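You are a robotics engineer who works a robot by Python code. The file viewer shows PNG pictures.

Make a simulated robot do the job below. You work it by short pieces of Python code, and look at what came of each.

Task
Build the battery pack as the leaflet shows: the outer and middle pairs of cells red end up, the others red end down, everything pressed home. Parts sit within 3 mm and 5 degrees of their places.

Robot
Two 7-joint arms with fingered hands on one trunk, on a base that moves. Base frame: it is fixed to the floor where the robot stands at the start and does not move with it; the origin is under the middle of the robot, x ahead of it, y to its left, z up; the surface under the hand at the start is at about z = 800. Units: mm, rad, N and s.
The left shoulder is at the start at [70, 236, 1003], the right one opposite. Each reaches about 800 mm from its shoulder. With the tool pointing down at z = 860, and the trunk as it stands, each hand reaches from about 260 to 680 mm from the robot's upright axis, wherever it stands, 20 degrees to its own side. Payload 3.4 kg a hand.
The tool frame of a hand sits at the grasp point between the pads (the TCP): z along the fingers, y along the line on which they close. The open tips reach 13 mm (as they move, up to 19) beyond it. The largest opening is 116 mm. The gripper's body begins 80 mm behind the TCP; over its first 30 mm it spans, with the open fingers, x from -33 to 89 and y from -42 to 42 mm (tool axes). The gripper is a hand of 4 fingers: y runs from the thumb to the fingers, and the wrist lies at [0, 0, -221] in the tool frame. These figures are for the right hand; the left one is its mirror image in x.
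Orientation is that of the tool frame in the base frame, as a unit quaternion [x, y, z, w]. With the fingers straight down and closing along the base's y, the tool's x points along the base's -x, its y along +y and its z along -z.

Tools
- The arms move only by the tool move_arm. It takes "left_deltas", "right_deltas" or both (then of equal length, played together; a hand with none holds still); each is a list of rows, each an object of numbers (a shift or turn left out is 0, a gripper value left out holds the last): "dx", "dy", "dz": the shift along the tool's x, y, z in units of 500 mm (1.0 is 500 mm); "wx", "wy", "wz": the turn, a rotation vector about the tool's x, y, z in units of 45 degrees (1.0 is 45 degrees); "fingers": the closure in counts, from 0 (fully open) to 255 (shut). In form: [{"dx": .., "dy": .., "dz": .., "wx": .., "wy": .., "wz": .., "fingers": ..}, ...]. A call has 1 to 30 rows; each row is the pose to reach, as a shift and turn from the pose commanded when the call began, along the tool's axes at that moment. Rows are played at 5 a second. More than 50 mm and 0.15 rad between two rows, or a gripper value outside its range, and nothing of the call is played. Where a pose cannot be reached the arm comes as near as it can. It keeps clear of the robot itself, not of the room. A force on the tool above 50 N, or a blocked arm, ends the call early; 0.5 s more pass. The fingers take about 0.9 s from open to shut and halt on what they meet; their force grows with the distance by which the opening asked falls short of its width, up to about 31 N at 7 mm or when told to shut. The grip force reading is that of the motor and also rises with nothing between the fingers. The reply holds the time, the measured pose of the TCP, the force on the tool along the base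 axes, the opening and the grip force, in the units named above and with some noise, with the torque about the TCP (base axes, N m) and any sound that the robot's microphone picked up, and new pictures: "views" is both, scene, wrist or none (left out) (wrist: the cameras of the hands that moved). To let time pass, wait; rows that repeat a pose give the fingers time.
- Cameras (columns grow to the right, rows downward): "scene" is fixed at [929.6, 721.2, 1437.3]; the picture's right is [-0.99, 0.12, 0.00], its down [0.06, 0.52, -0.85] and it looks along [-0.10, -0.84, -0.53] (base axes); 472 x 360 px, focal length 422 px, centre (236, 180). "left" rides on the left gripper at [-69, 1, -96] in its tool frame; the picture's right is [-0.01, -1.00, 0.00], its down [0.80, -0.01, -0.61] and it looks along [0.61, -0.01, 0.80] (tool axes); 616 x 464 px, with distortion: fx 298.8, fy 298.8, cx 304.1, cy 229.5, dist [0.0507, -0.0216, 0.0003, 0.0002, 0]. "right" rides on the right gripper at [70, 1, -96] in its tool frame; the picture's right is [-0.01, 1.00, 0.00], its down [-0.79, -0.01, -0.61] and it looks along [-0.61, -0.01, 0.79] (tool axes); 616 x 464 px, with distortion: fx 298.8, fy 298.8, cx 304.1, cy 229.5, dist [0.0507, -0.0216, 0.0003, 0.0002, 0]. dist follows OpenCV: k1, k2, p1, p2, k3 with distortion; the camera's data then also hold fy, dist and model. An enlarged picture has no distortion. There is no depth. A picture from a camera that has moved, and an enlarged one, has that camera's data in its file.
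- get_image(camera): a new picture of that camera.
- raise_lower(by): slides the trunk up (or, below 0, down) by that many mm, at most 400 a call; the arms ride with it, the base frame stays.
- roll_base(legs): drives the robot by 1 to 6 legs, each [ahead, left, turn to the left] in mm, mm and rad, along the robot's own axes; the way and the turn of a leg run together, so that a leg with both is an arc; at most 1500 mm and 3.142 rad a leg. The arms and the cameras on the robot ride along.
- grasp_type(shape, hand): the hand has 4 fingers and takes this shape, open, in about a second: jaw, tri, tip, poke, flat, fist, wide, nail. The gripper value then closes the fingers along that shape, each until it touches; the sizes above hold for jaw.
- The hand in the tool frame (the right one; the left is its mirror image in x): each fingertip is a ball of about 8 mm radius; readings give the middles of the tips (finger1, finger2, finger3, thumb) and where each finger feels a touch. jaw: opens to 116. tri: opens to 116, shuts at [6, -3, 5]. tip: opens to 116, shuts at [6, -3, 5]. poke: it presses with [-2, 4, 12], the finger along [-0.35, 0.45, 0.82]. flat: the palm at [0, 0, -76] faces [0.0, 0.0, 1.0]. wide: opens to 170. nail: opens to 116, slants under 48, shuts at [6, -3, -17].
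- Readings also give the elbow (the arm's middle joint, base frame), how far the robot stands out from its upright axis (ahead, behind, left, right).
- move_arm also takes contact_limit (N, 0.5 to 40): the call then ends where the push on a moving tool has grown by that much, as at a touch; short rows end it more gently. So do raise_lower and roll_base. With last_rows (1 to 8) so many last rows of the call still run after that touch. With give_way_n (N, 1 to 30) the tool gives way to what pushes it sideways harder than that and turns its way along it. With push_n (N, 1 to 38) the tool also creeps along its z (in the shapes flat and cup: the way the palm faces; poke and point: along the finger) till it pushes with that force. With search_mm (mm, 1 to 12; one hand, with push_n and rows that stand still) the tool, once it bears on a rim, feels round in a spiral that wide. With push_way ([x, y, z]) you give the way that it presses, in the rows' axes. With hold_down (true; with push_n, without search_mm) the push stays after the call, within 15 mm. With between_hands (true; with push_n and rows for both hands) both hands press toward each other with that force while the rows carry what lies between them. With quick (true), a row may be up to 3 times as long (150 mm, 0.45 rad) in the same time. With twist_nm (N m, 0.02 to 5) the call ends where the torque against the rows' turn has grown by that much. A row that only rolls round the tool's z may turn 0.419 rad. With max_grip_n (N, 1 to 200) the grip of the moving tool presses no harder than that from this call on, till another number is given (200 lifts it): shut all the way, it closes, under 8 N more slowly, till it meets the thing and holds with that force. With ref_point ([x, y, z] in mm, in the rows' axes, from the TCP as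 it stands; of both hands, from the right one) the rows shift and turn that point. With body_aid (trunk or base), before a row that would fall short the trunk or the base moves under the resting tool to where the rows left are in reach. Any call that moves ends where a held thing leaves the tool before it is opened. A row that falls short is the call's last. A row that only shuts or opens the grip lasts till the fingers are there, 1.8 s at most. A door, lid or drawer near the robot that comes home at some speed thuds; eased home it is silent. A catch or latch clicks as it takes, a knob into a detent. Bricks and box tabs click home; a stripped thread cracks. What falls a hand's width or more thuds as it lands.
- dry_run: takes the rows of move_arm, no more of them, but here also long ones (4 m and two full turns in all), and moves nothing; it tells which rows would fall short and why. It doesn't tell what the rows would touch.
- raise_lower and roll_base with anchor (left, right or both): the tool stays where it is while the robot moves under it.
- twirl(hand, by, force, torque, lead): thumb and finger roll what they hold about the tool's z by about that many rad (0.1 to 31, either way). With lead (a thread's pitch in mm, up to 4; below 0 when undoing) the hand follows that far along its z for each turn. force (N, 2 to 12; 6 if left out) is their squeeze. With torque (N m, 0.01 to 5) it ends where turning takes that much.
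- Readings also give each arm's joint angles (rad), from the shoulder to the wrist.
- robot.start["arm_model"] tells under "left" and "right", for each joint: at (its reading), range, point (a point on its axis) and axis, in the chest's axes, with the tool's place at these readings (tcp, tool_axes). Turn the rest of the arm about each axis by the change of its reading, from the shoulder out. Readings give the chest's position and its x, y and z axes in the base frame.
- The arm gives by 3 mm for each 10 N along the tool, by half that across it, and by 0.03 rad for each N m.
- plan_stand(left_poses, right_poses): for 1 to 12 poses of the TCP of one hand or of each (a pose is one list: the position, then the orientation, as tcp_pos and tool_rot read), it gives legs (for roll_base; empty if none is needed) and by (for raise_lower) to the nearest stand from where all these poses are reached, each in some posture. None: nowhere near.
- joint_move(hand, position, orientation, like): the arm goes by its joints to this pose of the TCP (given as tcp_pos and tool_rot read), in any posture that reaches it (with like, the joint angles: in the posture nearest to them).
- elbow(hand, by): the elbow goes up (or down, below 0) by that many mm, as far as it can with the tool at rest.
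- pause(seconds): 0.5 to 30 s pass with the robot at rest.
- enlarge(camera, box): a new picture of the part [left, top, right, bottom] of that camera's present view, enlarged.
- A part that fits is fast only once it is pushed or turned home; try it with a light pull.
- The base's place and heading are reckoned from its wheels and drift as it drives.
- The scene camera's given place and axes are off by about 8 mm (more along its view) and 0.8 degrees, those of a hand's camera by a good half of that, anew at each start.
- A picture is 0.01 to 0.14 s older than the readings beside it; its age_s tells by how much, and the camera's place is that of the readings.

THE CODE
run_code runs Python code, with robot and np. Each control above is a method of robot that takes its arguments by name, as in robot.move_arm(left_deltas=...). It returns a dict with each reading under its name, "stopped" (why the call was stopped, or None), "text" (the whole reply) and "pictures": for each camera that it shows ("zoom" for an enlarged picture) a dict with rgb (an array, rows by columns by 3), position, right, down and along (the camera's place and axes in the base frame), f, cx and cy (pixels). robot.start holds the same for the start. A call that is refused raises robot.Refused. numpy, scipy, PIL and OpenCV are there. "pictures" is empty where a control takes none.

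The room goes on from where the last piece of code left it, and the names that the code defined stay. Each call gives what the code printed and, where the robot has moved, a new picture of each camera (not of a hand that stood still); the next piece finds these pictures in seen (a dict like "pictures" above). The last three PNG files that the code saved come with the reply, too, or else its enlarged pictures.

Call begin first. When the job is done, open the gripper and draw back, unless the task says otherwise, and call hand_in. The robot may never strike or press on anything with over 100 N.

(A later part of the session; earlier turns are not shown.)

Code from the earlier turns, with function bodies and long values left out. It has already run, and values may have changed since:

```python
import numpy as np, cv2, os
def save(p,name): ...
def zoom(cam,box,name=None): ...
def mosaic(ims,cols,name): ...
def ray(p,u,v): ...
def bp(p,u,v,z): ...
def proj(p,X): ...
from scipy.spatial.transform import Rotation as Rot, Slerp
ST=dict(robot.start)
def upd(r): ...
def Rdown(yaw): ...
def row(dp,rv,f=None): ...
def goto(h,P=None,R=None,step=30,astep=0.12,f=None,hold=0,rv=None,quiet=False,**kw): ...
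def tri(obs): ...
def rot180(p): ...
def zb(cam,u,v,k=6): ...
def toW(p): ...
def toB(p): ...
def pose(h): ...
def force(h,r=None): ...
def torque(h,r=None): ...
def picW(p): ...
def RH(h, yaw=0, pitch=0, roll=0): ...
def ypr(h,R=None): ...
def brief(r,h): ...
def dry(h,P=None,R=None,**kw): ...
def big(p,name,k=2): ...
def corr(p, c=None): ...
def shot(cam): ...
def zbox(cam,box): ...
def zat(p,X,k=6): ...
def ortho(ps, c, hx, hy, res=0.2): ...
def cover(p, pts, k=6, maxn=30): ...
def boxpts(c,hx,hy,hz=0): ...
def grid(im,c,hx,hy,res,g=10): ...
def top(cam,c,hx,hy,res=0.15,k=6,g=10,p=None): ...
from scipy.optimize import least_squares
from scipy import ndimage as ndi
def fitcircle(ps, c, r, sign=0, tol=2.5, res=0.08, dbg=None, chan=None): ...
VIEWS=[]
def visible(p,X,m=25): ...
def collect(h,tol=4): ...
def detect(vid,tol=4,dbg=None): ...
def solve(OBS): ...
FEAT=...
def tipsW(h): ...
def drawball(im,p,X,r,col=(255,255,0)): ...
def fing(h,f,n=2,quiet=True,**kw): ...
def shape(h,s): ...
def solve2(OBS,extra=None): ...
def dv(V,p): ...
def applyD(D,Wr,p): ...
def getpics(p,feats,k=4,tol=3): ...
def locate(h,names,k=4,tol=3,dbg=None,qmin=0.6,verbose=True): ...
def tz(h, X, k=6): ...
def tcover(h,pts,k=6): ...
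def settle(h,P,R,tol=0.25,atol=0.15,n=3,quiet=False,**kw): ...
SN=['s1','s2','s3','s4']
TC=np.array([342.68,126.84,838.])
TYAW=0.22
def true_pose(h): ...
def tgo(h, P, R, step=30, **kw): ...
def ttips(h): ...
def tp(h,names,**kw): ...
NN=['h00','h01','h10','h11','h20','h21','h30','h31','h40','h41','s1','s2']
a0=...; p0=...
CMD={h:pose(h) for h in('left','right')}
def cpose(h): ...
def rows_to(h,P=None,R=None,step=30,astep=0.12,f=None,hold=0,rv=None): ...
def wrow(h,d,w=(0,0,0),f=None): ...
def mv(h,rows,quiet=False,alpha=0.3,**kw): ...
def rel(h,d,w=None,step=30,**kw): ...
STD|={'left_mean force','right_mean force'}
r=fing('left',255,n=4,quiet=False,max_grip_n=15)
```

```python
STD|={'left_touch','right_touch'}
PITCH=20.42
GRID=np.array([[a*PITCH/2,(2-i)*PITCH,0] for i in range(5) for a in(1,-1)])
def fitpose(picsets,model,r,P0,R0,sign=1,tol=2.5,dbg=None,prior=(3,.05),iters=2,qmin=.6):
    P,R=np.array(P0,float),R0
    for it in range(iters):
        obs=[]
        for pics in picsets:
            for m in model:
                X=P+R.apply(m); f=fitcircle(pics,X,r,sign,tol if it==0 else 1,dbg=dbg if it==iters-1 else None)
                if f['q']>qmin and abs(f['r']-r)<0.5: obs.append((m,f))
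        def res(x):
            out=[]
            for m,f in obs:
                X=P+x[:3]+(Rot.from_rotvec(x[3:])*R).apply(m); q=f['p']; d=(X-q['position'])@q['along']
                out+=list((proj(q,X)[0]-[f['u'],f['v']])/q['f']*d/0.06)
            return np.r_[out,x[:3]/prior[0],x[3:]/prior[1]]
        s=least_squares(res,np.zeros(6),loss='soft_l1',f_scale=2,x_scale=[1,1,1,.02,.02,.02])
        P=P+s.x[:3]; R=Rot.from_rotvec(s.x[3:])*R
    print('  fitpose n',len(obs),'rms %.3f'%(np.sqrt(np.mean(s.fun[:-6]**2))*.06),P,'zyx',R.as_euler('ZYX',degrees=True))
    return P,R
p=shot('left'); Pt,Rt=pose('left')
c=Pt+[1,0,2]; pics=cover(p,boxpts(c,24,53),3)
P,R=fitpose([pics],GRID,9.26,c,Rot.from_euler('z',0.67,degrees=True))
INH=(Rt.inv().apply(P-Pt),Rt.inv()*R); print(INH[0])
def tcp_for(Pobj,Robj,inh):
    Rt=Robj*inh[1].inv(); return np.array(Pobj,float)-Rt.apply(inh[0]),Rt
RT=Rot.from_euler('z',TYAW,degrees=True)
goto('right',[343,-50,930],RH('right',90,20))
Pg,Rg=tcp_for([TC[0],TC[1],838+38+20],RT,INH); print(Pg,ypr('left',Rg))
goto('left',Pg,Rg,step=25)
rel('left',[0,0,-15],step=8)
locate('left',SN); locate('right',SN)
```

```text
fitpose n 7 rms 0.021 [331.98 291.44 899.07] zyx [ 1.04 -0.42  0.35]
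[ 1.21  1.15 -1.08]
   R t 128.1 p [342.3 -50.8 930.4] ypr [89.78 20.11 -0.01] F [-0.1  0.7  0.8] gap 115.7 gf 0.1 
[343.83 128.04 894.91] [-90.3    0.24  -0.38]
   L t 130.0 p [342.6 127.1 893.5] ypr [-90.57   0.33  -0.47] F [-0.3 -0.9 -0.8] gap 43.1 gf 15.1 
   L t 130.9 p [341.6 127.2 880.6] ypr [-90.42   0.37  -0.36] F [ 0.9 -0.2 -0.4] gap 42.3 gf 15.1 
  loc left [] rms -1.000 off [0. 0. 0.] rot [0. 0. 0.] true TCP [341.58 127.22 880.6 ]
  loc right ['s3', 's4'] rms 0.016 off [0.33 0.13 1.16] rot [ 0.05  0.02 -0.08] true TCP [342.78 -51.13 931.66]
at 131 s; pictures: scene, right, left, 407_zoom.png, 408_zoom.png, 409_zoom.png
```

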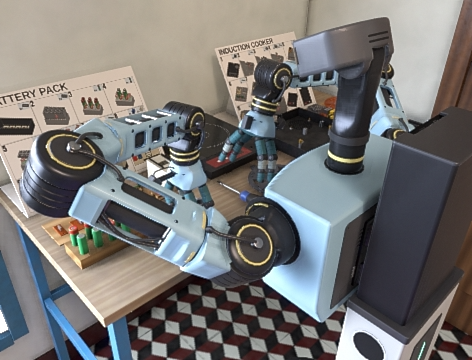

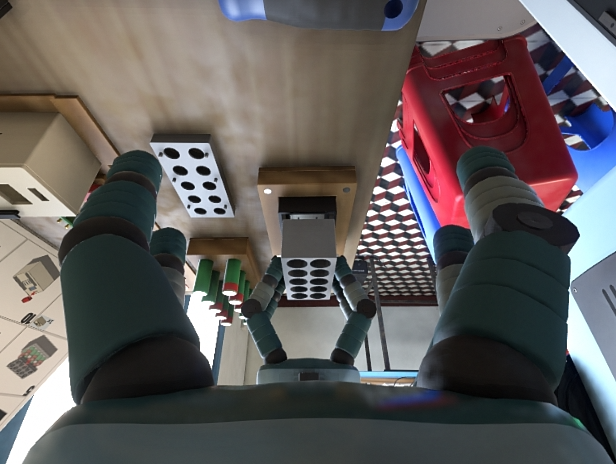

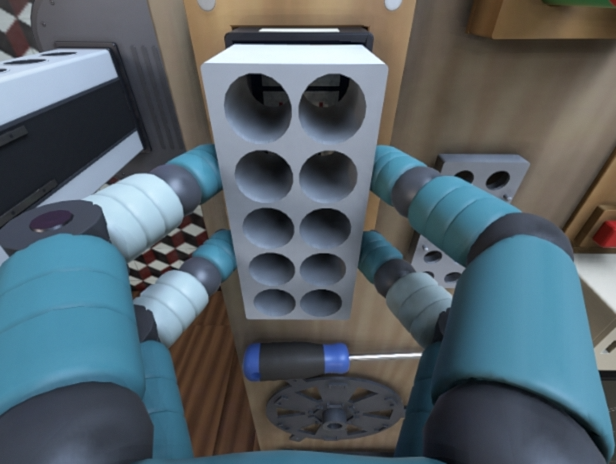

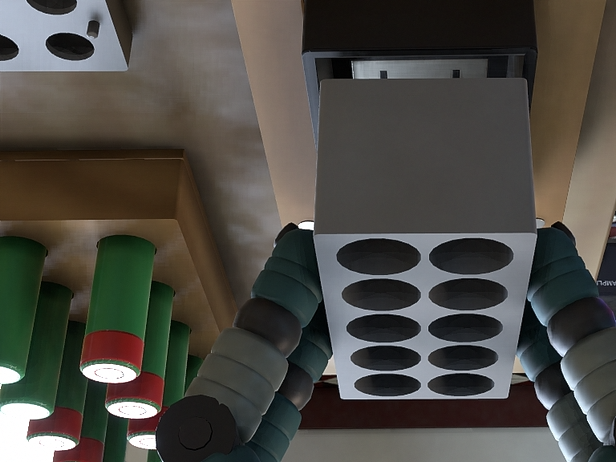

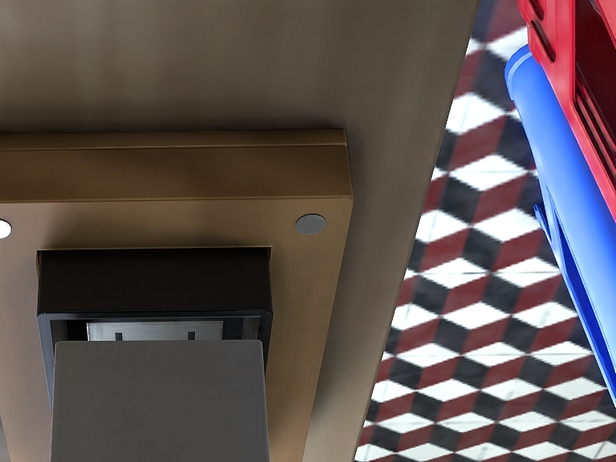

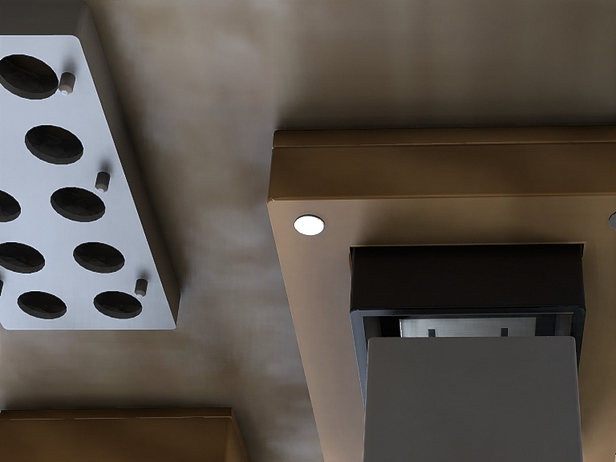

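```python
class Body:
    def __init__(s,name,P,R=None,prior=(2,.03)):
        s.name=name; s.P=np.array(P,float); s.R=R or Rot.identity(); s.prior=prior; s.pts=np.zeros((0,3)); s.tan=np.zeros((0,3)); s.occ=[]; s.cyl=[]; s.segs=[]
    def seg(s,a,b,step=2.5,trim=1.5):
        a=np.array(a,float); b=np.array(b,float); L=np.linalg.norm(b-a); t=(b-a)/L; trim=min(trim,L*.25); n=max(2,int((L-2*trim)/step)+1)
        s.pts=np.r_[s.pts,a+np.outer(np.linspace(trim,L-trim,n),t)]; s.tan=np.r_[s.tan,np.tile(t,(n,1))]; s.segs.append(np.array([a,b])); return s
    def rect(s,lx,ly,z,c=(0,0),**k):
        q=[[c[0]+a*lx/2,c[1]+b*ly/2,z] for a,b in((1,1),(1,-1),(-1,-1),(-1,1))]
        for i in range(4): s.seg(q[i],q[(i+1)%4],**k)
        return s
    def circ(s,c,r,n=20):
        a=np.linspace(0,2*np.pi,n,endpoint=False)+.1; s.pts=np.r_[s.pts,np.array(c)+r*np.stack([np.cos(a),np.sin(a),0*a],1)]; s.tan=np.r_[s.tan,np.stack([-np.sin(a),np.cos(a),0*a],1)]
        a=np.linspace(0,2*np.pi,40); s.segs.append(np.array(c)+r*np.stack([np.cos(a),np.sin(a),0*a],1)); return s
    def box(s,lx,ly,z0,z1,c=(0,0),edges=True,vert=True,**k):
        s.occ.append(('box',np.array([c[0],c[1],(z0+z1)/2]),np.array([lx,ly,abs(z1-z0)])/2))
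        if edges:
            s.rect(lx,ly,z0,c,**k); s.rect(lx,ly,z1,c,**k)
            if vert:
                for a in(-1,1):
                    for b in(-1,1): s.seg([c[0]+a*(lx/2-.25),c[1]+b*(ly/2-.25),z0],[c[0]+a*(lx/2-.25),c[1]+b*(ly/2-.25),z1],**k)
        return s
    def cylinder(s,c,r,z0,z1,edges=True,step=2.5):
        s.occ.append(('cyl',np.array([c[0],c[1],(z0+z1)/2]),np.array([r,r,abs(z1-z0)/2])))
        if edges: s.cyl.append((np.array(c,float),r,z0,z1,step))
        return s
    def local(s,cam):
        pts,tan,segs=[s.pts],[s.tan],list(s.segs); o=s.R.inv().apply(cam-s.P)
        for c,r,z0,z1,step in s.cyl:
            d=o[:2]-c; D=np.linalg.norm(d)
            if D<r*1.5: continue
            a0=np.arctan2(d[1],d[0]); da=np.arccos(r/D); zs=np.linspace(z0+1.2,z1-1.2,max(2,int((z1-z0)/step)))
            for a in(a0-da,a0+da):
                xy=c+r*np.array([np.cos(a),np.sin(a)]); pts.append(np.c_[np.tile(xy,(len(zs),1)),zs]); tan.append(np.tile([0,0,1.],(len(zs),1))); segs.append(np.array([[*xy,z0],[*xy,z1]]))
        return np.concatenate(pts),np.concatenate(tan),segs
    def W(s,m): return s.P+s.R.apply(m)
    def show(s): print('  ',s.name,'P',s.P,'yaw,ry,rx',s.R.as_euler('ZYX',degrees=True))
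def finger_caps(h,Pt=None,Rt=None):
    if Pt is None: Pt,Rt=pose(h)
    caps=[]
    for t in np.array(ST[h+'_fingertips']):
        sg=np.sign(t[1]); base=np.array([t[0],sg*27,-98.]); L1,L2=55.,54.
        d=(t-base)[1:]; D=np.linalg.norm(d); D=min(D,L1+L2-.1); a=(L1**2-L2**2+D*D)/(2*D); hh=np.sqrt(max(L1**2-a*a,0)); u=d/np.linalg.norm(d); n=np.array([u[1],-u[0]])*sg
        k=base.copy(); k[1:]+=a*u+hh*n
        caps+=[(Pt+Rt.apply(t),Pt+Rt.apply(k),10.),(Pt+Rt.apply(k),Pt+Rt.apply(base),14.)]
    return caps
def occluded(cam,X,bodies,caps=(),eps=0.35):
    occ=np.zeros(len(X),bool)
    for b in bodies:
        if not b.occ: continue
        o=b.R.inv().apply(cam-b.P); Xl=b.R.inv().apply(X-b.P)
        for typ,c,hs in b.occ:
            d=Xl-o; oo=o-c; hs=np.maximum(hs-eps,0.05)
            with np.errstate(divide='ignore',invalid='ignore'):
                t1=(-hs-oo)/d; t2=(hs-oo)/d; lo=np.minimum(t1,t2); hi=np.maximum(t1,t2)
                if typ=='cyl':
                    A=(d[:,:2]**2).sum(1); B=d[:,:2]@oo[:2]; C=oo[:2]@oo[:2]-hs[0]**2; disc=B*B-A*C; sq=np.sqrt(np.maximum(disc,0))
                    tl=np.maximum((-B-sq)/A,lo[:,2]); th=np.minimum((-B+sq)/A,hi[:,2]); occ|=(disc>0)&(tl<th)&(tl<1)&(th>0)
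                else:
                    tl=lo.max(1); th=hi.min(1); occ|=(tl<th)&(tl<1)&(th>0)
    for a,b,r in caps:
        d=X-cam; L=np.linalg.norm(d,axis=1); u=d/L[:,None]
        for s in np.linspace(0,1,12):
            c=a+(b-a)*s-cam; t=u@c; occ|=(np.linalg.norm(c-u*t[:,None],axis=1)<r)&(t<L+2)&(t>0)
    return occ
class Cam:
    def __init__(s,h,pts,k=5,prior=(.7,.002),p=None):
        s.h=h; s.p=p or shot(h); s.pics=[]; P,R=pose(h); s.P0,s.R0=P,R; s.Wr=P+R.apply([0,0,-221]); s.D=np.zeros(6); s.prior=prior
        s.caps=finger_caps('left')+finger_caps('right')
        for q in (pts if isinstance(pts,list) else [pts]): s.pics+=cover(s.p,q,k)
        s.G=[None]*len(s.pics)
    def pic(s,i): return applyD(s.D,s.Wr,s.pics[i])
    def all(s): return [s.pic(i) for i in range(len(s.pics))]
    def tcp(s): R=Rot.from_rotvec(s.D[3:]); return R.apply(s.P0-s.Wr)+s.Wr+s.D[:3],R*s.R0
    def img(s,i):
        if s.G[i] is None: s.G[i]=ndi.gaussian_filter(np.sqrt(s.pics[i]['rgb'].astype(np.float32)+4),(1.0,1.0,0))
        return s.G[i]
def measure(cams,bodies,w,thr=0.07):
    M=[]
    for ci,c in enumerate(cams):
        pics=c.all(); cam=pics[0]['position']
        for bi,b in enumerate(bodies):
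            m,t,_=b.local(cam)
            if not len(m): continue
            X=b.W(m); T=b.R.apply(t); vis=~occluded(cam,X,bodies,c.caps)
            uvs=np.array([proj(p,X) for p in pics]); mg=np.minimum(np.minimum(uvs[...,0],616-uvs[...,0]),np.minimum(uvs[...,1],462-uvs[...,1])); best=mg.argmax(0)
            for pi,p in enumerate(pics):
                dep=(X-cam)@p['along']; sc=p['f']/dep
                k=np.where(vis&(best==pi)&(mg[pi]>w*sc+3)&(dep>20))[0]
                if not len(k): continue
                uv=uvs[pi][k]; tt=proj(p,X[k]+T[k]*.2)-uv; tn=np.linalg.norm(tt,axis=1); good=tn>0.2*sc[k]*0.15; tt/=tn[:,None]; nn=np.c_[-tt[:,1],tt[:,0]]
                ss=np.linspace(-w,w,int(max(21,2*w*np.median(sc[k])*2))|1); G=c.img(pi); S=ss[None]*sc[k][:,None]
                def samp(o):
                    acc=0
                    for l in(-2,0,2):
                        U=uv[:,0:1]+(S+o)*nn[:,0:1]+l*tt[:,0:1]-.5; V=uv[:,1:2]+(S+o)*nn[:,1:2]+l*tt[:,1:2]-.5
                        acc=acc+cv2.remap(G,U.astype(np.float32),V.astype(np.float32),cv2.INTER_LINEAR,borderMode=cv2.BORDER_REPLICATE)
                    return acc/3
                g=np.linalg.norm(samp(1)-samp(-1),axis=2)/2
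                pk=np.zeros_like(g); pk[:,1:-1]=np.where((g[:,1:-1]>=g[:,:-2])&(g[:,1:-1]>=g[:,2:]),g[:,1:-1],0)
                j=(np.sqrt(pk)*np.exp(-.5*(ss/(w*.9))**2)).argmax(1); ok=good&(pk[np.arange(len(k)),j]>thr)
                if not ok.any(): continue
                e=uv+nn*S[np.arange(len(k)),j][:,None]
                M.append(dict(ci=ci,bi=bi,pi=pi,m=m[k][ok],e=e[ok],n=nn[ok],sc=sc[k][ok]))
    return M
def efit(cams,bodies,ws=(2,1.2,.6,.4),verbose=True,thr=0.07):
    B0=[(b.P.copy(),b.R) for b in bodies]; nb=len(bodies)
    x=np.concatenate([np.zeros(6*nb)]+[c.D for c in cams])
    def pr(p): return np.r_[np.broadcast_to(p[0],3),np.broadcast_to(p[1],3)]
    sig=np.concatenate([pr(b.prior) for b in bodies]+[pr(c.prior) for c in cams])
    def put(x):
        for i,b in enumerate(bodies): b.P=B0[i][0]+x[6*i:6*i+3]; b.R=Rot.from_rotvec(x[6*i+3:6*i+6])*B0[i][1]
        for i,c in enumerate(cams): c.D=x[6*(nb+i):6*(nb+i+1)].copy()
    for w in ws:
        M=measure(cams,bodies,w,thr)
        def res(x):
            put(x); return np.concatenate([((proj(cams[m['ci']].pic(m['pi']),bodies[m['bi']].W(m['m']))-m['e'])*m['n']).sum(1)/m['sc'] for m in M])
        fs=max(.08,w*.2)
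        for it in range(6):
            r=res(x); J=np.stack([(res(x+np.eye(len(x))[i]*sig[i]*1e-3)-r)/1e-3 for i in range(len(x))],1)
            wt=1/(1+(r/fs)**2)**1.5/max(fs,.2)**2
            A=J.T@(J*wt[:,None])+np.eye(len(x)); dx=-np.linalg.solve(A,J.T@(wt*r)+x/sig); x=x+dx*sig
            if np.abs(dx).max()<.01: break
        put(x)
    r=res(x); sd=np.sqrt(np.diag(np.linalg.inv(A)))*sig; k=0; st={}
    for m in M:
        n=len(m['m']); st.setdefault((cams[m['ci']].h,bodies[m['bi']].name),[]).extend(r[k:k+n]); k+=n
    if verbose:
        print('  edges',{k:(len(v),round(float(np.mean(np.abs(v)<.12)),2)) for k,v in st.items()})
        for i,b in enumerate(bodies):
            if np.max(b.prior[0])>.05: print('  ',b.name,'P',b.P,'yaw,ry,rx',b.R.as_euler('ZYX',degrees=True),'sd',sd[6*i:6*i+3],np.degrees(sd[6*i+3:6*i+6]))
        for c in cams: print('   cam',c.h,'tcp off',c.tcp()[0]-c.P0,np.degrees(c.D[3:]))
    return st
def stitch(pics,maxw=1100):
    # join enlarged pictures of one camera view into one picture
    p0=pics[0]; f=p0['f']; lo=np.min([[-p['cx']/p['f'],-p['cy']/p['f']] for p in pics],0); hi=np.max([[(p['rgb'].shape[1]-p['cx'])/p['f'],(p['rgb'].shape[0]-p['cy'])/p['f']] for p in pics],0)
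    f=min(f*1.5,maxw/(hi[0]-lo[0]),maxw*.85/(hi[1]-lo[1])); W,H=((hi-lo)*f).astype(int); q=dict(p0); q.update(f=f,cx=-lo[0]*f,cy=-lo[1]*f); out=np.zeros((H,W,3),np.uint8)
    for p in pics:
        s=f/p['f']; A=np.array([[s,0,q['cx']-s*p['cx']+.5*s-.5],[0,s,q['cy']-s*p['cy']+.5*s-.5]]); src=p['rgb'] if s>.8 else cv2.GaussianBlur(p['rgb'],(0,0),.4/s)
        im=cv2.warpAffine(src,A,(W,H),flags=cv2.INTER_LINEAR); mk=cv2.warpAffine(np.full(src.shape[:2],255,np.uint8),A,(W,H))==255; out[mk]=im[mk]
    q['rgb']=out; return q
COL=[(255,255,0),(0,255,255),(255,0,255),(0,255,0),(255,128,0)]
def overlay(c,bodies,maxw=900,gam=0.7,hide=True):
    q=stitch(c.all(),maxw); im=(255*(q['rgb']/255.)**gam).astype(np.uint8); cam=q['position']
    for bi,b in enumerate(bodies):
        for sg in b.local(cam)[2]:
            if len(sg)==2: sg=np.linspace(sg[0],sg[1],int(np.linalg.norm(sg[1]-sg[0])/.8)+2)
            X=b.W(sg); vis=~occluded(cam,X,bodies,c.caps if hide else ())
            for u,v in proj(q,X[vis]) if vis.any() else []:
                if 0<=u<im.shape[1] and 0<=v<im.shape[0]: cv2.circle(im,(int((u-.5)*16),int((v-.5)*16)),12,COL[bi%5],-1,cv2.LINE_AA,4)
    return rot180(im)
def mk_jig():
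    b=Body('jig',TC,RT,prior=(.01,.0001))
    for n in SN: b.circ(RT.inv().apply(FEAT[n][0]-TC),3.38)
    b.rect(54.4,111,0); b.occ.append(('box',np.array([0,0,-15.]),np.array([27.2,55.5,15])))
    return b
def mk_holder(P,R,prior=(2,.02)):
    b=Body('holder',P,R,prior); b.box(48,104.6,-38,0)
    for g in GRID: b.circ(g,9.26)
    return b
Pt,Rt=pose('left'); hb=mk_holder(Pt+Rt.apply(INH[0]),Rt*INH[1]); jig=mk_jig()
cl=Cam('left',np.r_[boxpts(hb.P,25,53),boxpts([343,186,830],42,8)],3); cr=Cam('right',np.r_[boxpts(hb.P,25,53),boxpts([343,66,830],42,8)],5)
efit([cl,cr],[jig,hb]); save(overlay(cl,[jig,hb]),'a.png'); save(overlay(cr,[jig,hb]),'b.png')
```

```text
edges {('left', 'jig'): (31, 0.39), ('left', 'holder'): (288, 0.88), ('right', 'jig'): (54, 0.61), ('right', 'holder'): (313, 0.96)}
   holder P [342.19 126.68 880.77] yaw,ry,rx [-0.09  0.21 -0.56] sd [0.09 0.07 0.09] [0.06 0.1  0.06]
   cam left tcp off [-0.61 -0.04 -1.  ] [ 0.03  0.04 -0.06]
   cam right tcp off [ 0.44 -1.33  0.44] [-0.11 -0.02 -0.01]
at 131 s; pictures: a.png, b.png
```

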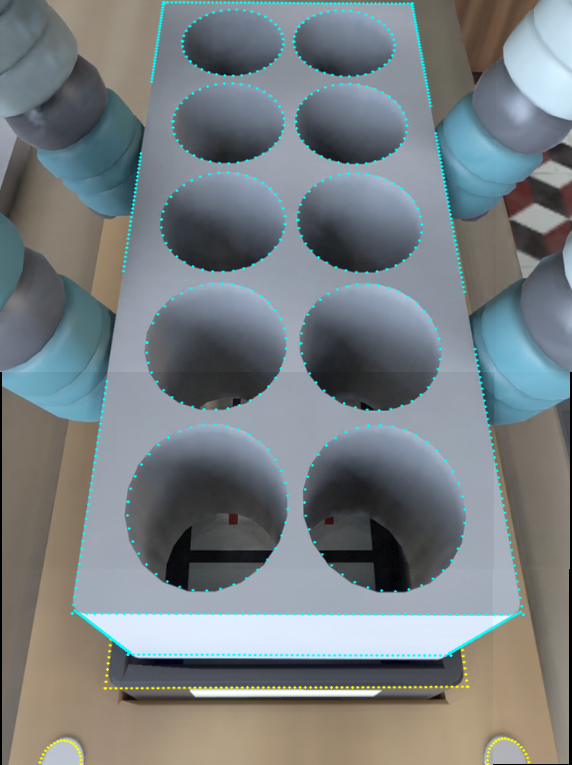

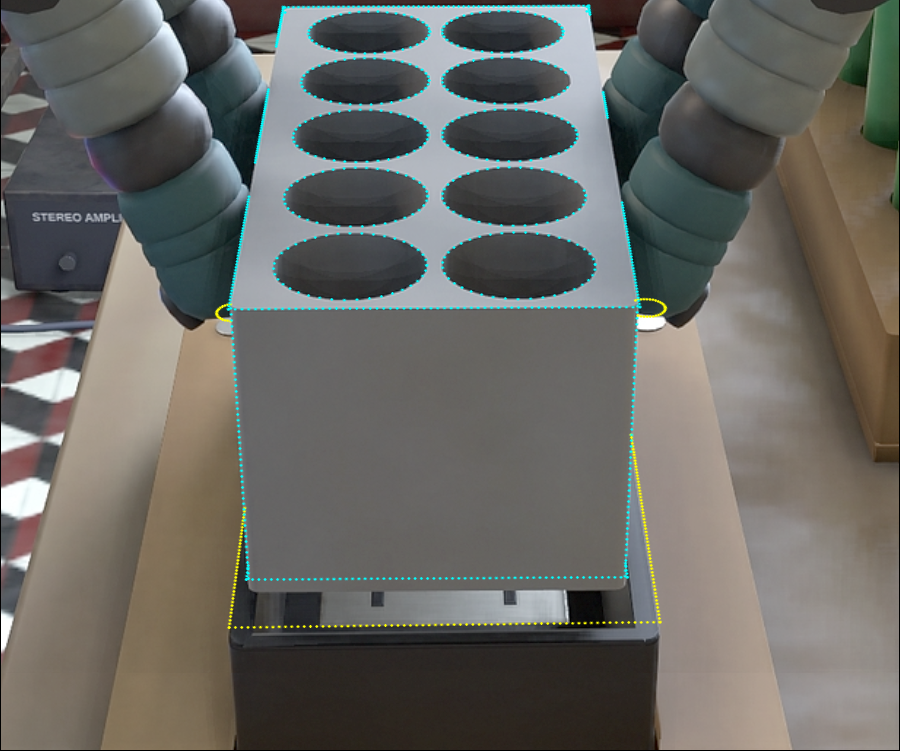

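```python
def camV(V):
    c=Cam.__new__(Cam); c.h=V['h']; c.p=V['p']; c.pics=[dv(V,p) for p in V['pics']]; c.P0,c.R0=V['pose']; c.Wr=c.P0.copy(); c.D=np.zeros(6); c.prior=(.001,.00001); c.caps=[]; c.G=[None]*len(c.pics); return c
CV=[camV(VIEWS[i]) for i in(0,3,5,7,8,9,10,11,13)]
def edgefit(cams,P,R,a,b,ws=(1,.6,.3),occ=[]):
    e=Body('e',P,R,prior=(2,.00001)).seg(a,b,step=1.5); st=efit(cams,[e]+occ,ws,verbose=False); v=np.concatenate([v for k,v in st.items() if k[1]=='e'])
    return R.inv().apply(e.P-P)+(np.array(a)+b)/2,len(v),round(float(np.mean(np.abs(v)<.1)),2)
for nm,(lx,ly) in dict(outer=(54.4,111),inner=(49,105.5)).items():
    q=[[a*lx/2,b*ly/2,0] for a,b in((1,1),(1,-1),(-1,-1),(-1,1))]
    for i in range(4): print(nm,edgefit(CV,TC,RT,q[i],q[(i+1)%4]))
save(rot180(stitch(cr.pics)),'a.png')
V=VIEWS[10]; ps=[dv(V,p) for p in V['pics']]; c=[342,85,838]
im=grid(ortho(ps,c,35,25,.07),c,35,25,.07,5); save((255*(im/255.)**.6).astype(np.uint8),'b.png')
```

```text
outer (array([27.33,  0.  , -0.27]), 542, 0.81)
outer (array([ -0.  , -55.48,   0.55]), 233, 0.5)
outer (array([-27.29,   0.  ,  -0.02]), 550, 0.77)
outer (array([-0.  , 55.67, -0.43]), 308, 0.71)
inner (array([24.56,  0.  ,  0.49]), 400, 0.59)
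inner (array([ -0.  , -52.92,  -0.45]), 238, 0.82)
inner (array([-24.49,  -0.  ,  -0.14]), 468, 0.63)
inner (array([-0.  , 53.21, -0.28]), 246, 0.85)
at 131 s; pictures: a.png, b.png
```

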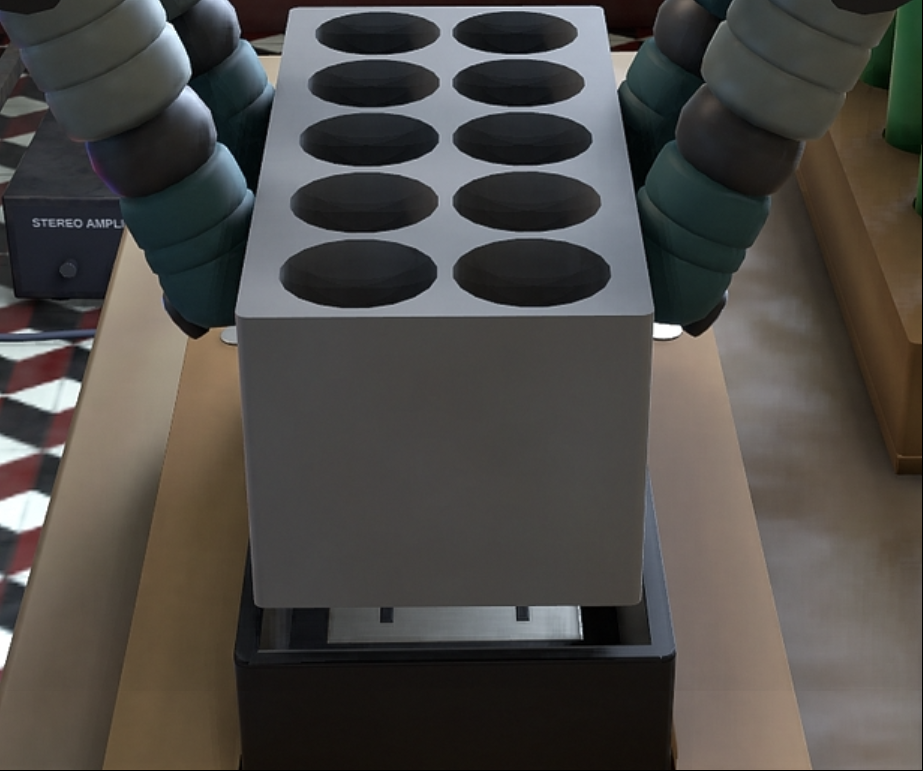

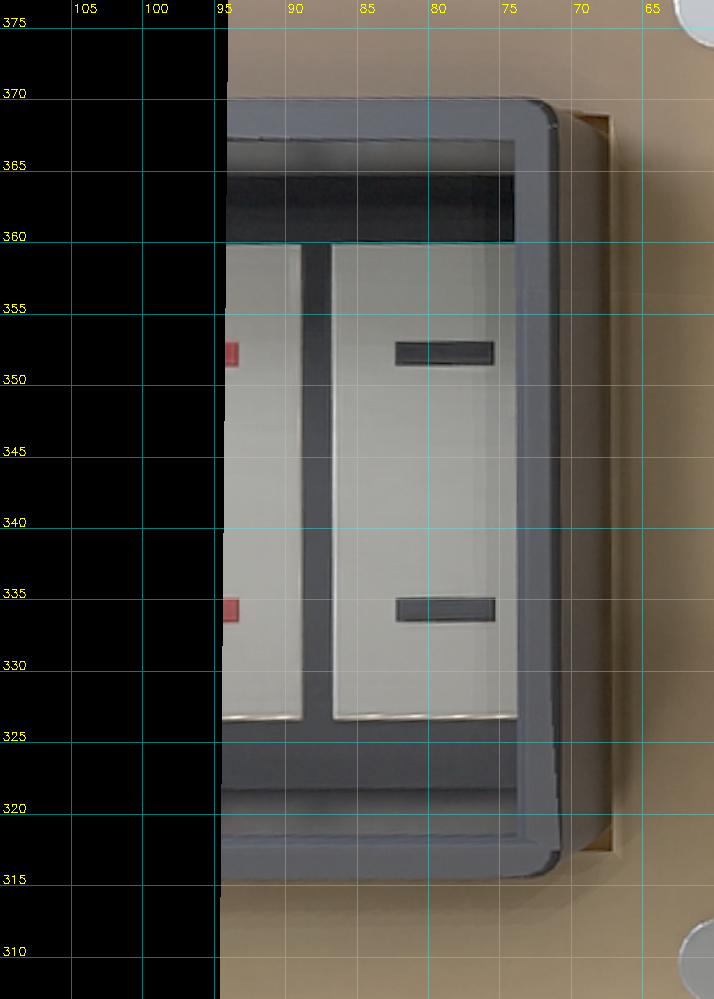

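```python
lx,ly=91,148
q=[[a*lx/2,b*ly/2,-18.5] for a,b in((1,1),(1,-1),(-1,-1),(-1,1))]
for i in range(4): print(edgefit(CV,TC,RT,q[i],q[(i+1)%4],ws=(2.5,1,.5,.3)))
def mk_jig():
    b=Body('jig',TC,RT,prior=(.01,.0001))
    for n in SN: b.circ(RT.inv().apply(FEAT[n][0]-TC),3.38,n=32)
    b.rect(54.6,111.2,-.3); b.rect(49.1,106.1,-.3); b.occ.append(('box',np.array([0,0,-15.3]),np.array([27.2,55.5,15])))
    return b
def mk_holder(P,R,prior=(2,.02)):
    b=Body('holder',P,R,prior); b.box(48,104.8,-40,0)
    for g in GRID: b.circ(g,9.26)
    return b
def initcam(c,names,tol=3):
    obs=[]
    for n in names:
        X,r,s=FEAT[n]
        if occluded(c.p['position'],X[None],[],c.caps)[0]: continue
        f=fitcircle(c.pics,np.array(X,float),r,s,tol)
        if f['q']>.7 and abs(f['r']-r)<0.3: obs.append((n,f))
    def res(D):
        out=[]
        for n,f in obs:
            q=applyD(D,c.Wr,f['p']); X=FEAT[n][0]; d=(X-q['position'])@q['along']; out+=list((proj(q,X)[0]-[f['u'],f['v']])/q['f']*d/0.1)
        return np.r_[out,D/np.array([.8,.8,.8,.002,.002,.002])]
    c.D=least_squares(res,np.zeros(6),loss='soft_l1',f_scale=2,x_scale=[1,1,1,.003,.003,.003]).x
    print('   init',c.h,[n for n,f in obs],c.tcp()[0]-c.P0)
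hb=mk_holder(hb.P,hb.R); jig=mk_jig()
cr=Cam('right',np.r_[boxpts(hb.P,25,53),boxpts([343,62,820],44,8)],5); initcam(cr,SN); cl.D[:]=0
efit([cl,cr],[jig,hb],ws=(2.5,2,1.2,.6,.4)); save(overlay(cl,[jig,hb]),'a.png'); save(overlay(cr,[jig,hb]),'b.png')
print('bottom centre',hb.W([0,0,-40]),'target',TC)
```

```text
(array([ 45.36,  -0.  , -18.46]), 737, 0.89)
(array([  0.  , -74.38, -20.35]), 415, 0.84)
(array([-45.36,   0.  , -18.33]), 764, 0.88)
(array([ -0.  ,  73.59, -18.17]), 531, 0.96)
   init right ['s3', 's4'] [0.34 0.24 1.08]
  edges {('left', 'jig'): (70, 0.6), ('left', 'holder'): (334, 0.83), ('right', 'jig'): (173, 0.68), ('right', 'holder'): (322, 0.9)}
   holder P [342.36 127.12 882.71] yaw,ry,rx [-0.15  0.23 -0.42] sd [0.06 0.06 0.07] [0.04 0.08 0.04]
   cam left tcp off [-0.52  0.34  0.78] [ 0.01  0.05 -0.01]
   cam right tcp off [ 0.48 -0.6   1.55] [ 0.09  0.01 -0.05]
bottom centre [342.2  126.83 842.71] target [342.68 126.84 838.  ]
at 131 s; pictures: a.png, b.png
```

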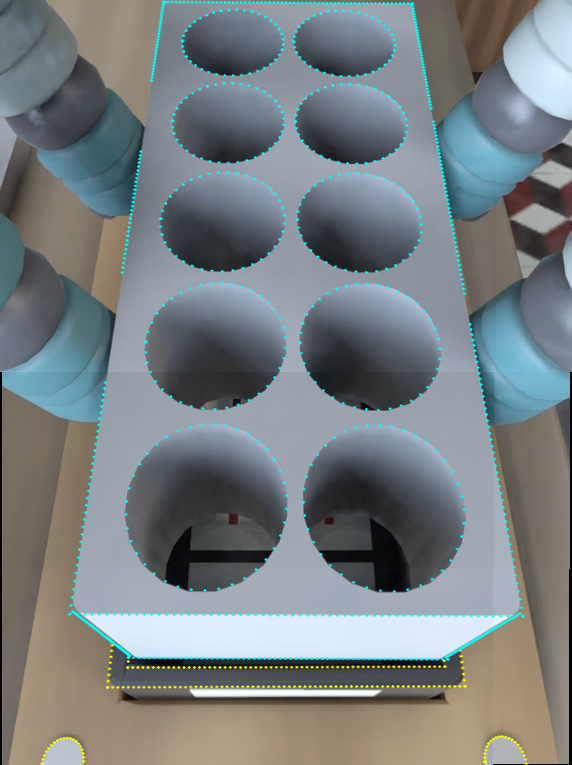

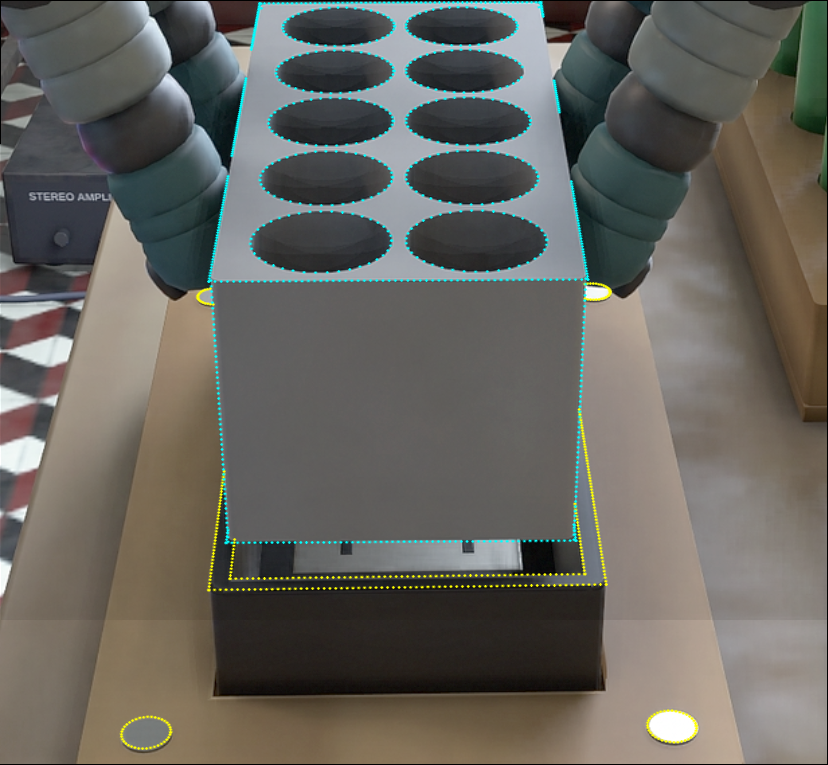

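```python
print('cmd',CMD['left'][0],ypr('left',CMD['left'][1]),'true',cl.tcp()[0],ypr('left',cl.tcp()[1]))
def align(h,b,Pg,Rg,ref=(0,0,0),cam=None,**kw):
    # move the hand so that body point 'ref' gets to Pg with body orientation Rg
    Pt=cam.tcp()[0] if cam is not None else pose(h)[0]
    dR=Rg*b.R.inv(); X=b.W(ref); dP=np.array(Pg,float)+dR.apply(Pt-X)-Pt
    print('  align: shift',dP,'turn',np.degrees(dR.as_rotvec()))
    P,R=CMD[h]; return goto(h,P+dP,dR*R,alpha=0,**kw)
align('left',hb,[TC[0],TC[1],840.0],RT,ref=[0,0,-40],cam=cl)
r=rel('left',[0,0,-8],step=1.5,contact_limit=4,alpha=0)
def quick(h,X,k=4): return rot180(zat(shot(h),X,k))
mosaic([quick('right',[343,74,838],6),quick('left',[343,180,838],3)],2,'a.png')
```

```text
cmd [342.9  127.59 879.82] [-90.39   0.3   -0.39] true [341.06 127.56 881.38] [-90.44   0.36  -0.41]
  align: shift [ 0.32 -0.28 -2.71] turn [ 0.42 -0.23  0.37]
   L t 131.4 p [344.3 126.1 877.7] ypr [-89.95  -0.     0.  ] F [-0.8 -0.5 -0.4] gap 42.3 gf 15.1 
   L t 133.0 p [343.  127.6 868.8] ypr [-89.95  -0.     0.  ] F [-0.5 -0.2 -0.3] gap 42.3 gf 14.8
at 133 s; pictures: scene, left, a.png
```

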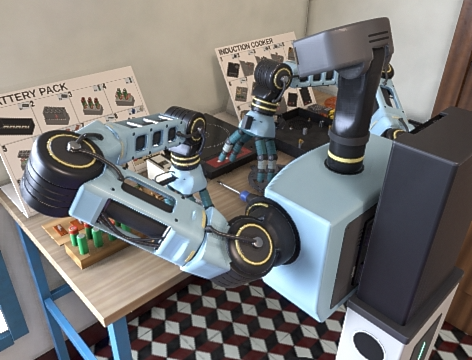

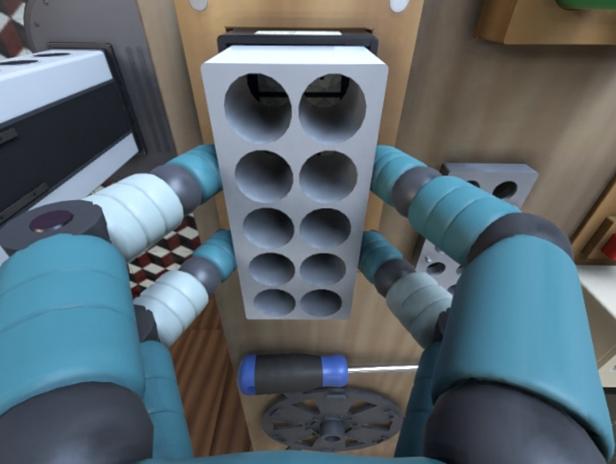

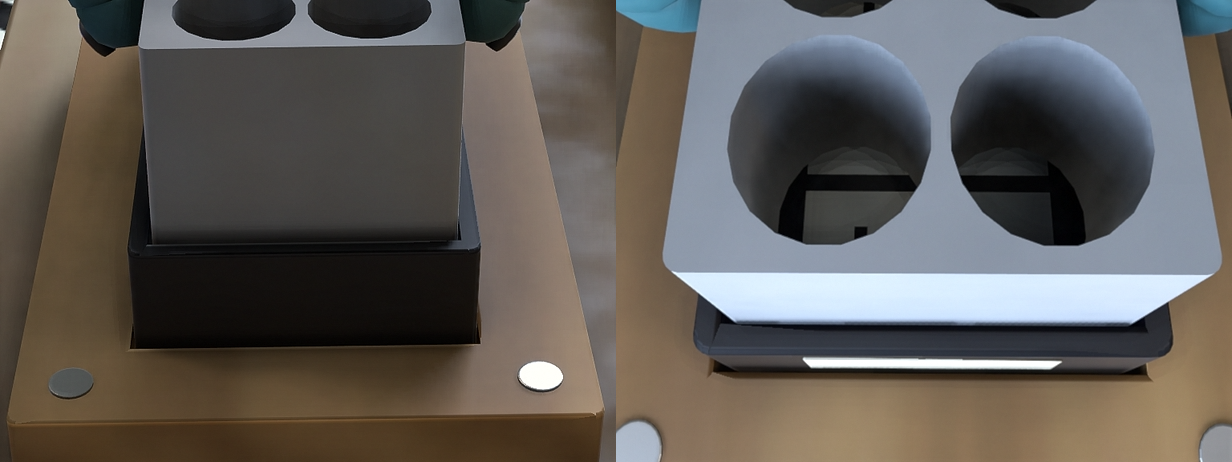

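```python
r=rel('left',[0,0,-19],step=2,contact_limit=5,alpha=0)
print(ST['left_touch'] if 'left_touch' in r else None)
mosaic([quick('right',[343,90,838],5),quick('left',[343,160,838],2.2)],2,'a.png')
```

```text
L t 135.6 p [343.3 127.2 850.9] ypr [-89.95  -0.04  -0.11] F [ 0.4 -0.2  0.7] gap 42.3 gf 15.1 
[[-18.9, 24.8, 3.2], [18.9, 25.5, 4.5], [19.0, -24.1, 5.4], [-19.2, -23.4, 3.4]]
at 136 s; pictures: scene, left, a.png
```

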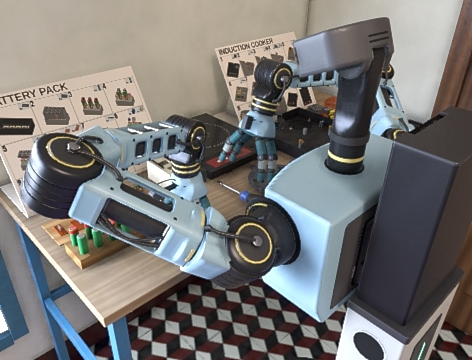

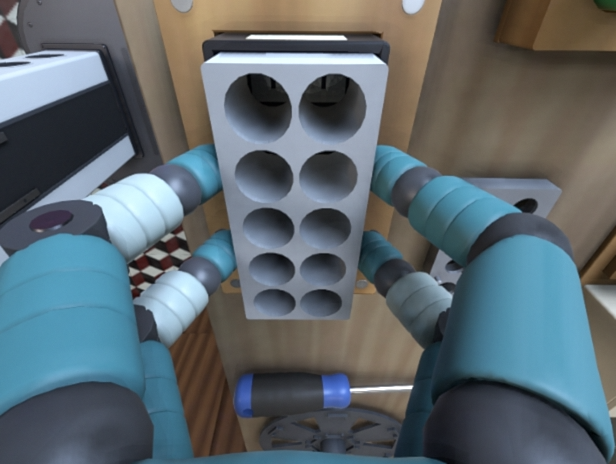

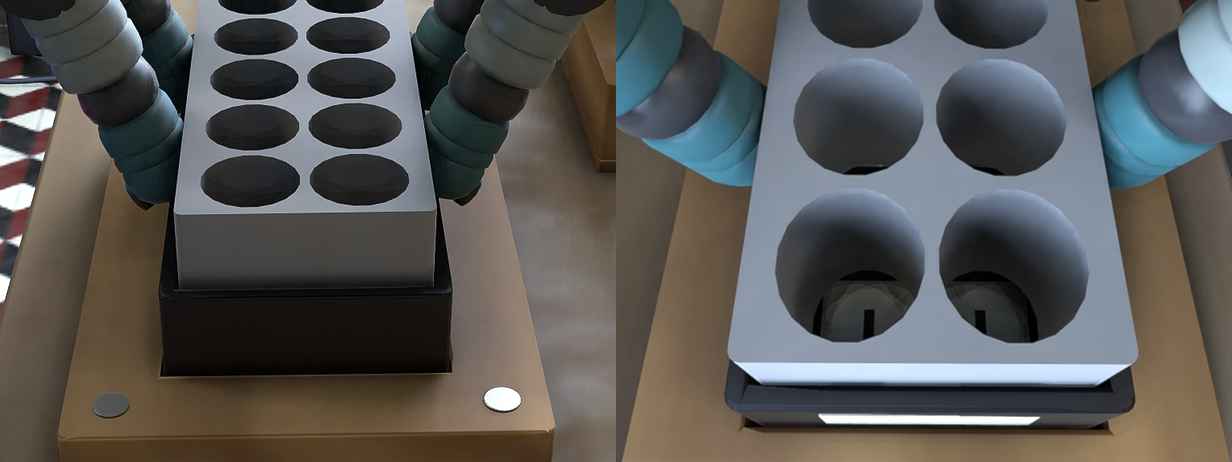

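```python
def g2f(g): return float(np.clip(255*(1-g/116.),0,255))
r=fing('left',g2f(62),n=3,quiet=False)
rel('left',[0,0,22],step=10)
r=fing('left',g2f(27.5),n=3,quiet=False); print(ST['left_fingertips'])
r=rel('left',[0,0,-16],step=1.5,contact_limit=3)
mosaic([quick('right',[343,90,838],5),quick('left',[343,140,845],2.2)],2,'a.png')
```

```text
L t 136.9 p [343.2 127.2 850.6] ypr [-89.95  -0.     0.  ] F [-0.5 -0.6  0.5] gap 61.9 gf 0.1 
   L t 138.0 p [342.3 126.5 872.4] ypr [-89.95   0.11  -0.04] F [-0.4  0.   0.3] gap 61.9 gf 0.0 
   L t 139.5 p [342.4 126.3 872.4] ypr [-89.95   0.11  -0.04] F [0.5 0.7 0.1] gap 28.4 gf 0.0 
[[-19.1, 20.0, 4.2], [18.9, 20.6, 4.9], [18.8, -21.2, 4.6], [-19.0, -21.7, 3.2]]
   L t 141.8 p [344.5 127.9 863.8] ypr [-89.95  -0.04  -0.11] F [-0.2 -0.6  2.9] gap 28.2 gf 0.0 STOP: stopped in row 9 (left hand): the force on the tool changed by as much as was asked; the commanded pose now lies on the row's line, as far along as the tool got
     > stopped in row 9 (left hand): the force on the tool changed by as much as was asked; the commanded pose now lies on the row's line, as far along as the tool got
at 142 s; pictures: scene, left, a.png
```

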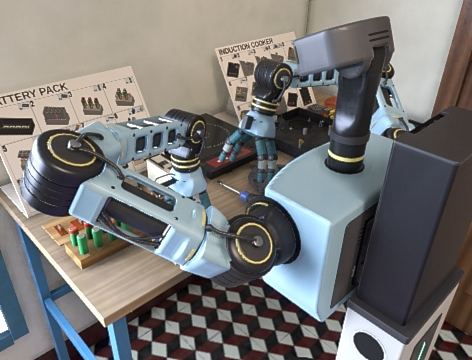

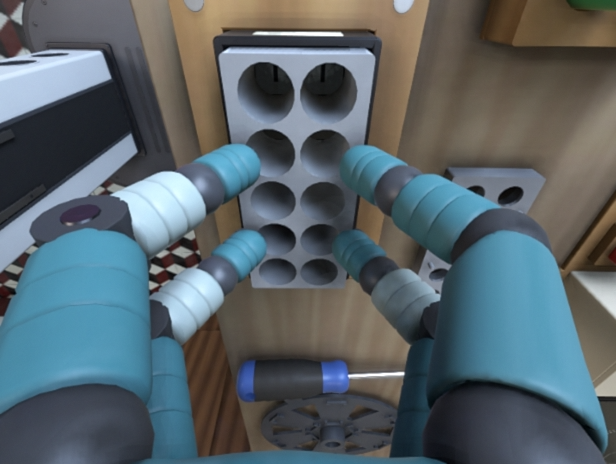

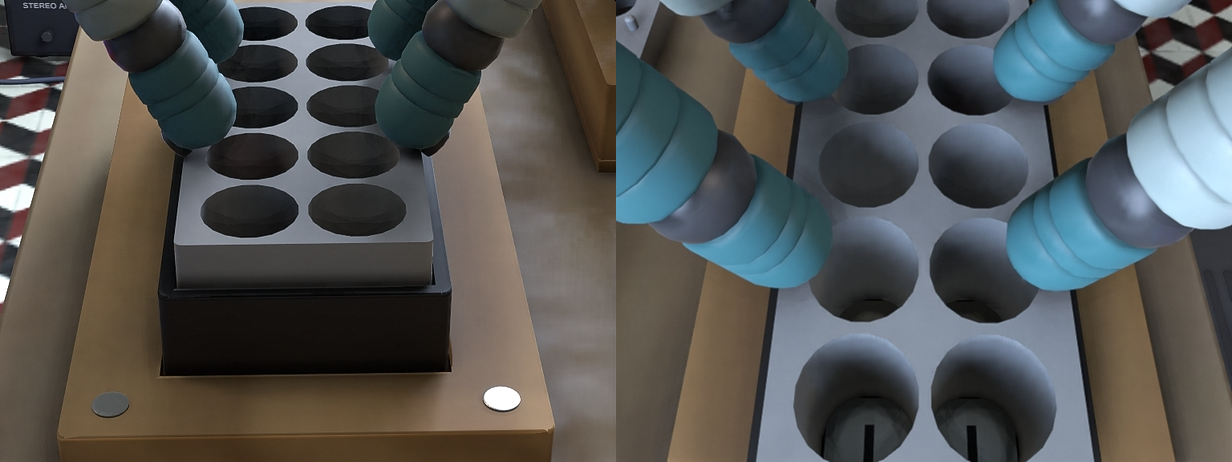

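```python
def mk_jig():
    b=Body('jig',TC,RT,prior=(.01,.0001))
    for n in SN: b.circ(RT.inv().apply(FEAT[n][0]-TC),3.38,n=32)
    b.rect(54.6,111.2,-.3); b.occ.append(('box',np.array([0,0,-15.3]),np.array([27.2,55.5,15])))
    b.rect(90.7,147.2,-18.3,step=4,trim=4)
    return b
jig=mk_jig()
def meas_holder(z):
    hb=mk_holder([TC[0],TC[1],z],RT)
    cr=Cam('right',np.r_[boxpts(hb.P,25,53),boxpts([343,60,820],46,8)],5); initcam(cr,SN)
    efit([cr],[jig,hb],ws=(2,1.2,.6,.4)); return hb,cr
hb,cr=meas_holder(848); save(overlay(cr,[jig,hb]),'a.png')
print(ST.get('left_touch'))
r=mv('left',[row([0,0,0],[0,0,0])]*10,push_n=15); print(r['text'][:900])
hb,cr=meas_holder(847.5)
```

```text
init right ['s4'] [0.51 0.6  0.58]
  edges {('right', 'jig'): (214, 0.75), ('right', 'holder'): (212, 0.95)}
   holder P [342.71 127.27 846.67] yaw,ry,rx [ 0.1  -0.04  0.06] sd [0.05 0.43 0.25] [0.09 0.15 0.07]
   cam right tcp off [ 0.45 -0.52  1.53] [ 0.08  0.02 -0.09]
[[-19.1, 22.6, 13.0], None, None, None]
   L t 144.4 p [345.8 126.2 859.2] ypr [-89.84  -0.08   0.87] F [ 4.8  0.3 15.9] gap 26.9 gf 2.3 
clock: 144.4
left_tcp_pos: [924.1, -37.3, 859.2]
left_tool_rot: [-0.313, 0.95, -0.007, 0.003]
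left_ft_force: [3.1, -3.7, 15.9]
left_mean force: [2.31, -2.76, 11.45]
left_torque: [-0.28, -0.22, 0.0]
left_finger_gap: 26.9
left_finger_force: 2.3
left_shape: jaw
left_fingertips: [[-18.9, 14.7, 2.4], [19.0, 14.2, 2.5], [19.1, -18.8, 3.5], [-19.0, -18.6, 2.5]]
left_touch: [-, -, [19.5, -19.2, 11.2], [-19.0, -19.2, 11.3]]
left_joint angles: [2.299, 0.775, -2.011, 2.26, -1.129, 1.34, 1.325]
left_elbow: [1090.7, 215.4, 1137.3]
right_tcp_pos: [779.3, -139.5, 930.9]
right_tool_rot: [-0.305, 0.936, 0.054, 0.166]
right_ft_force: [-0.1, 0.0, -0.7]
right_mean force: [0.04, -0.11, -0.13]
right_torque: [-0.03, 0.02, 0.0]
right_finger_gap: 115.7
right_finger_force: 0.2
right_shape: jaw
right_fingertips: [[18.7, 65.6, 5.1], [-18.7, 66.0, 4.6], [-19.2, -65.5, 4.6], [18.8, -65.6, 4.3]]
right_joint angles: [2
   init right ['s4'] [0.56 0.57 0.56]
  edges {('right', 'jig'): (189, 0.75), ('right', 'holder'): (175, 0.97)}
   holder P [341.65 127.2  846.58] yaw,ry,rx [0.14 0.06 0.08] sd [0.06 0.41 0.24] [0.08 0.17 0.07]
   cam right tcp off [ 0.49 -0.44  1.46] [ 0.07  0.02 -0.09]
at 144 s; pictures: scene, left, a.png
```

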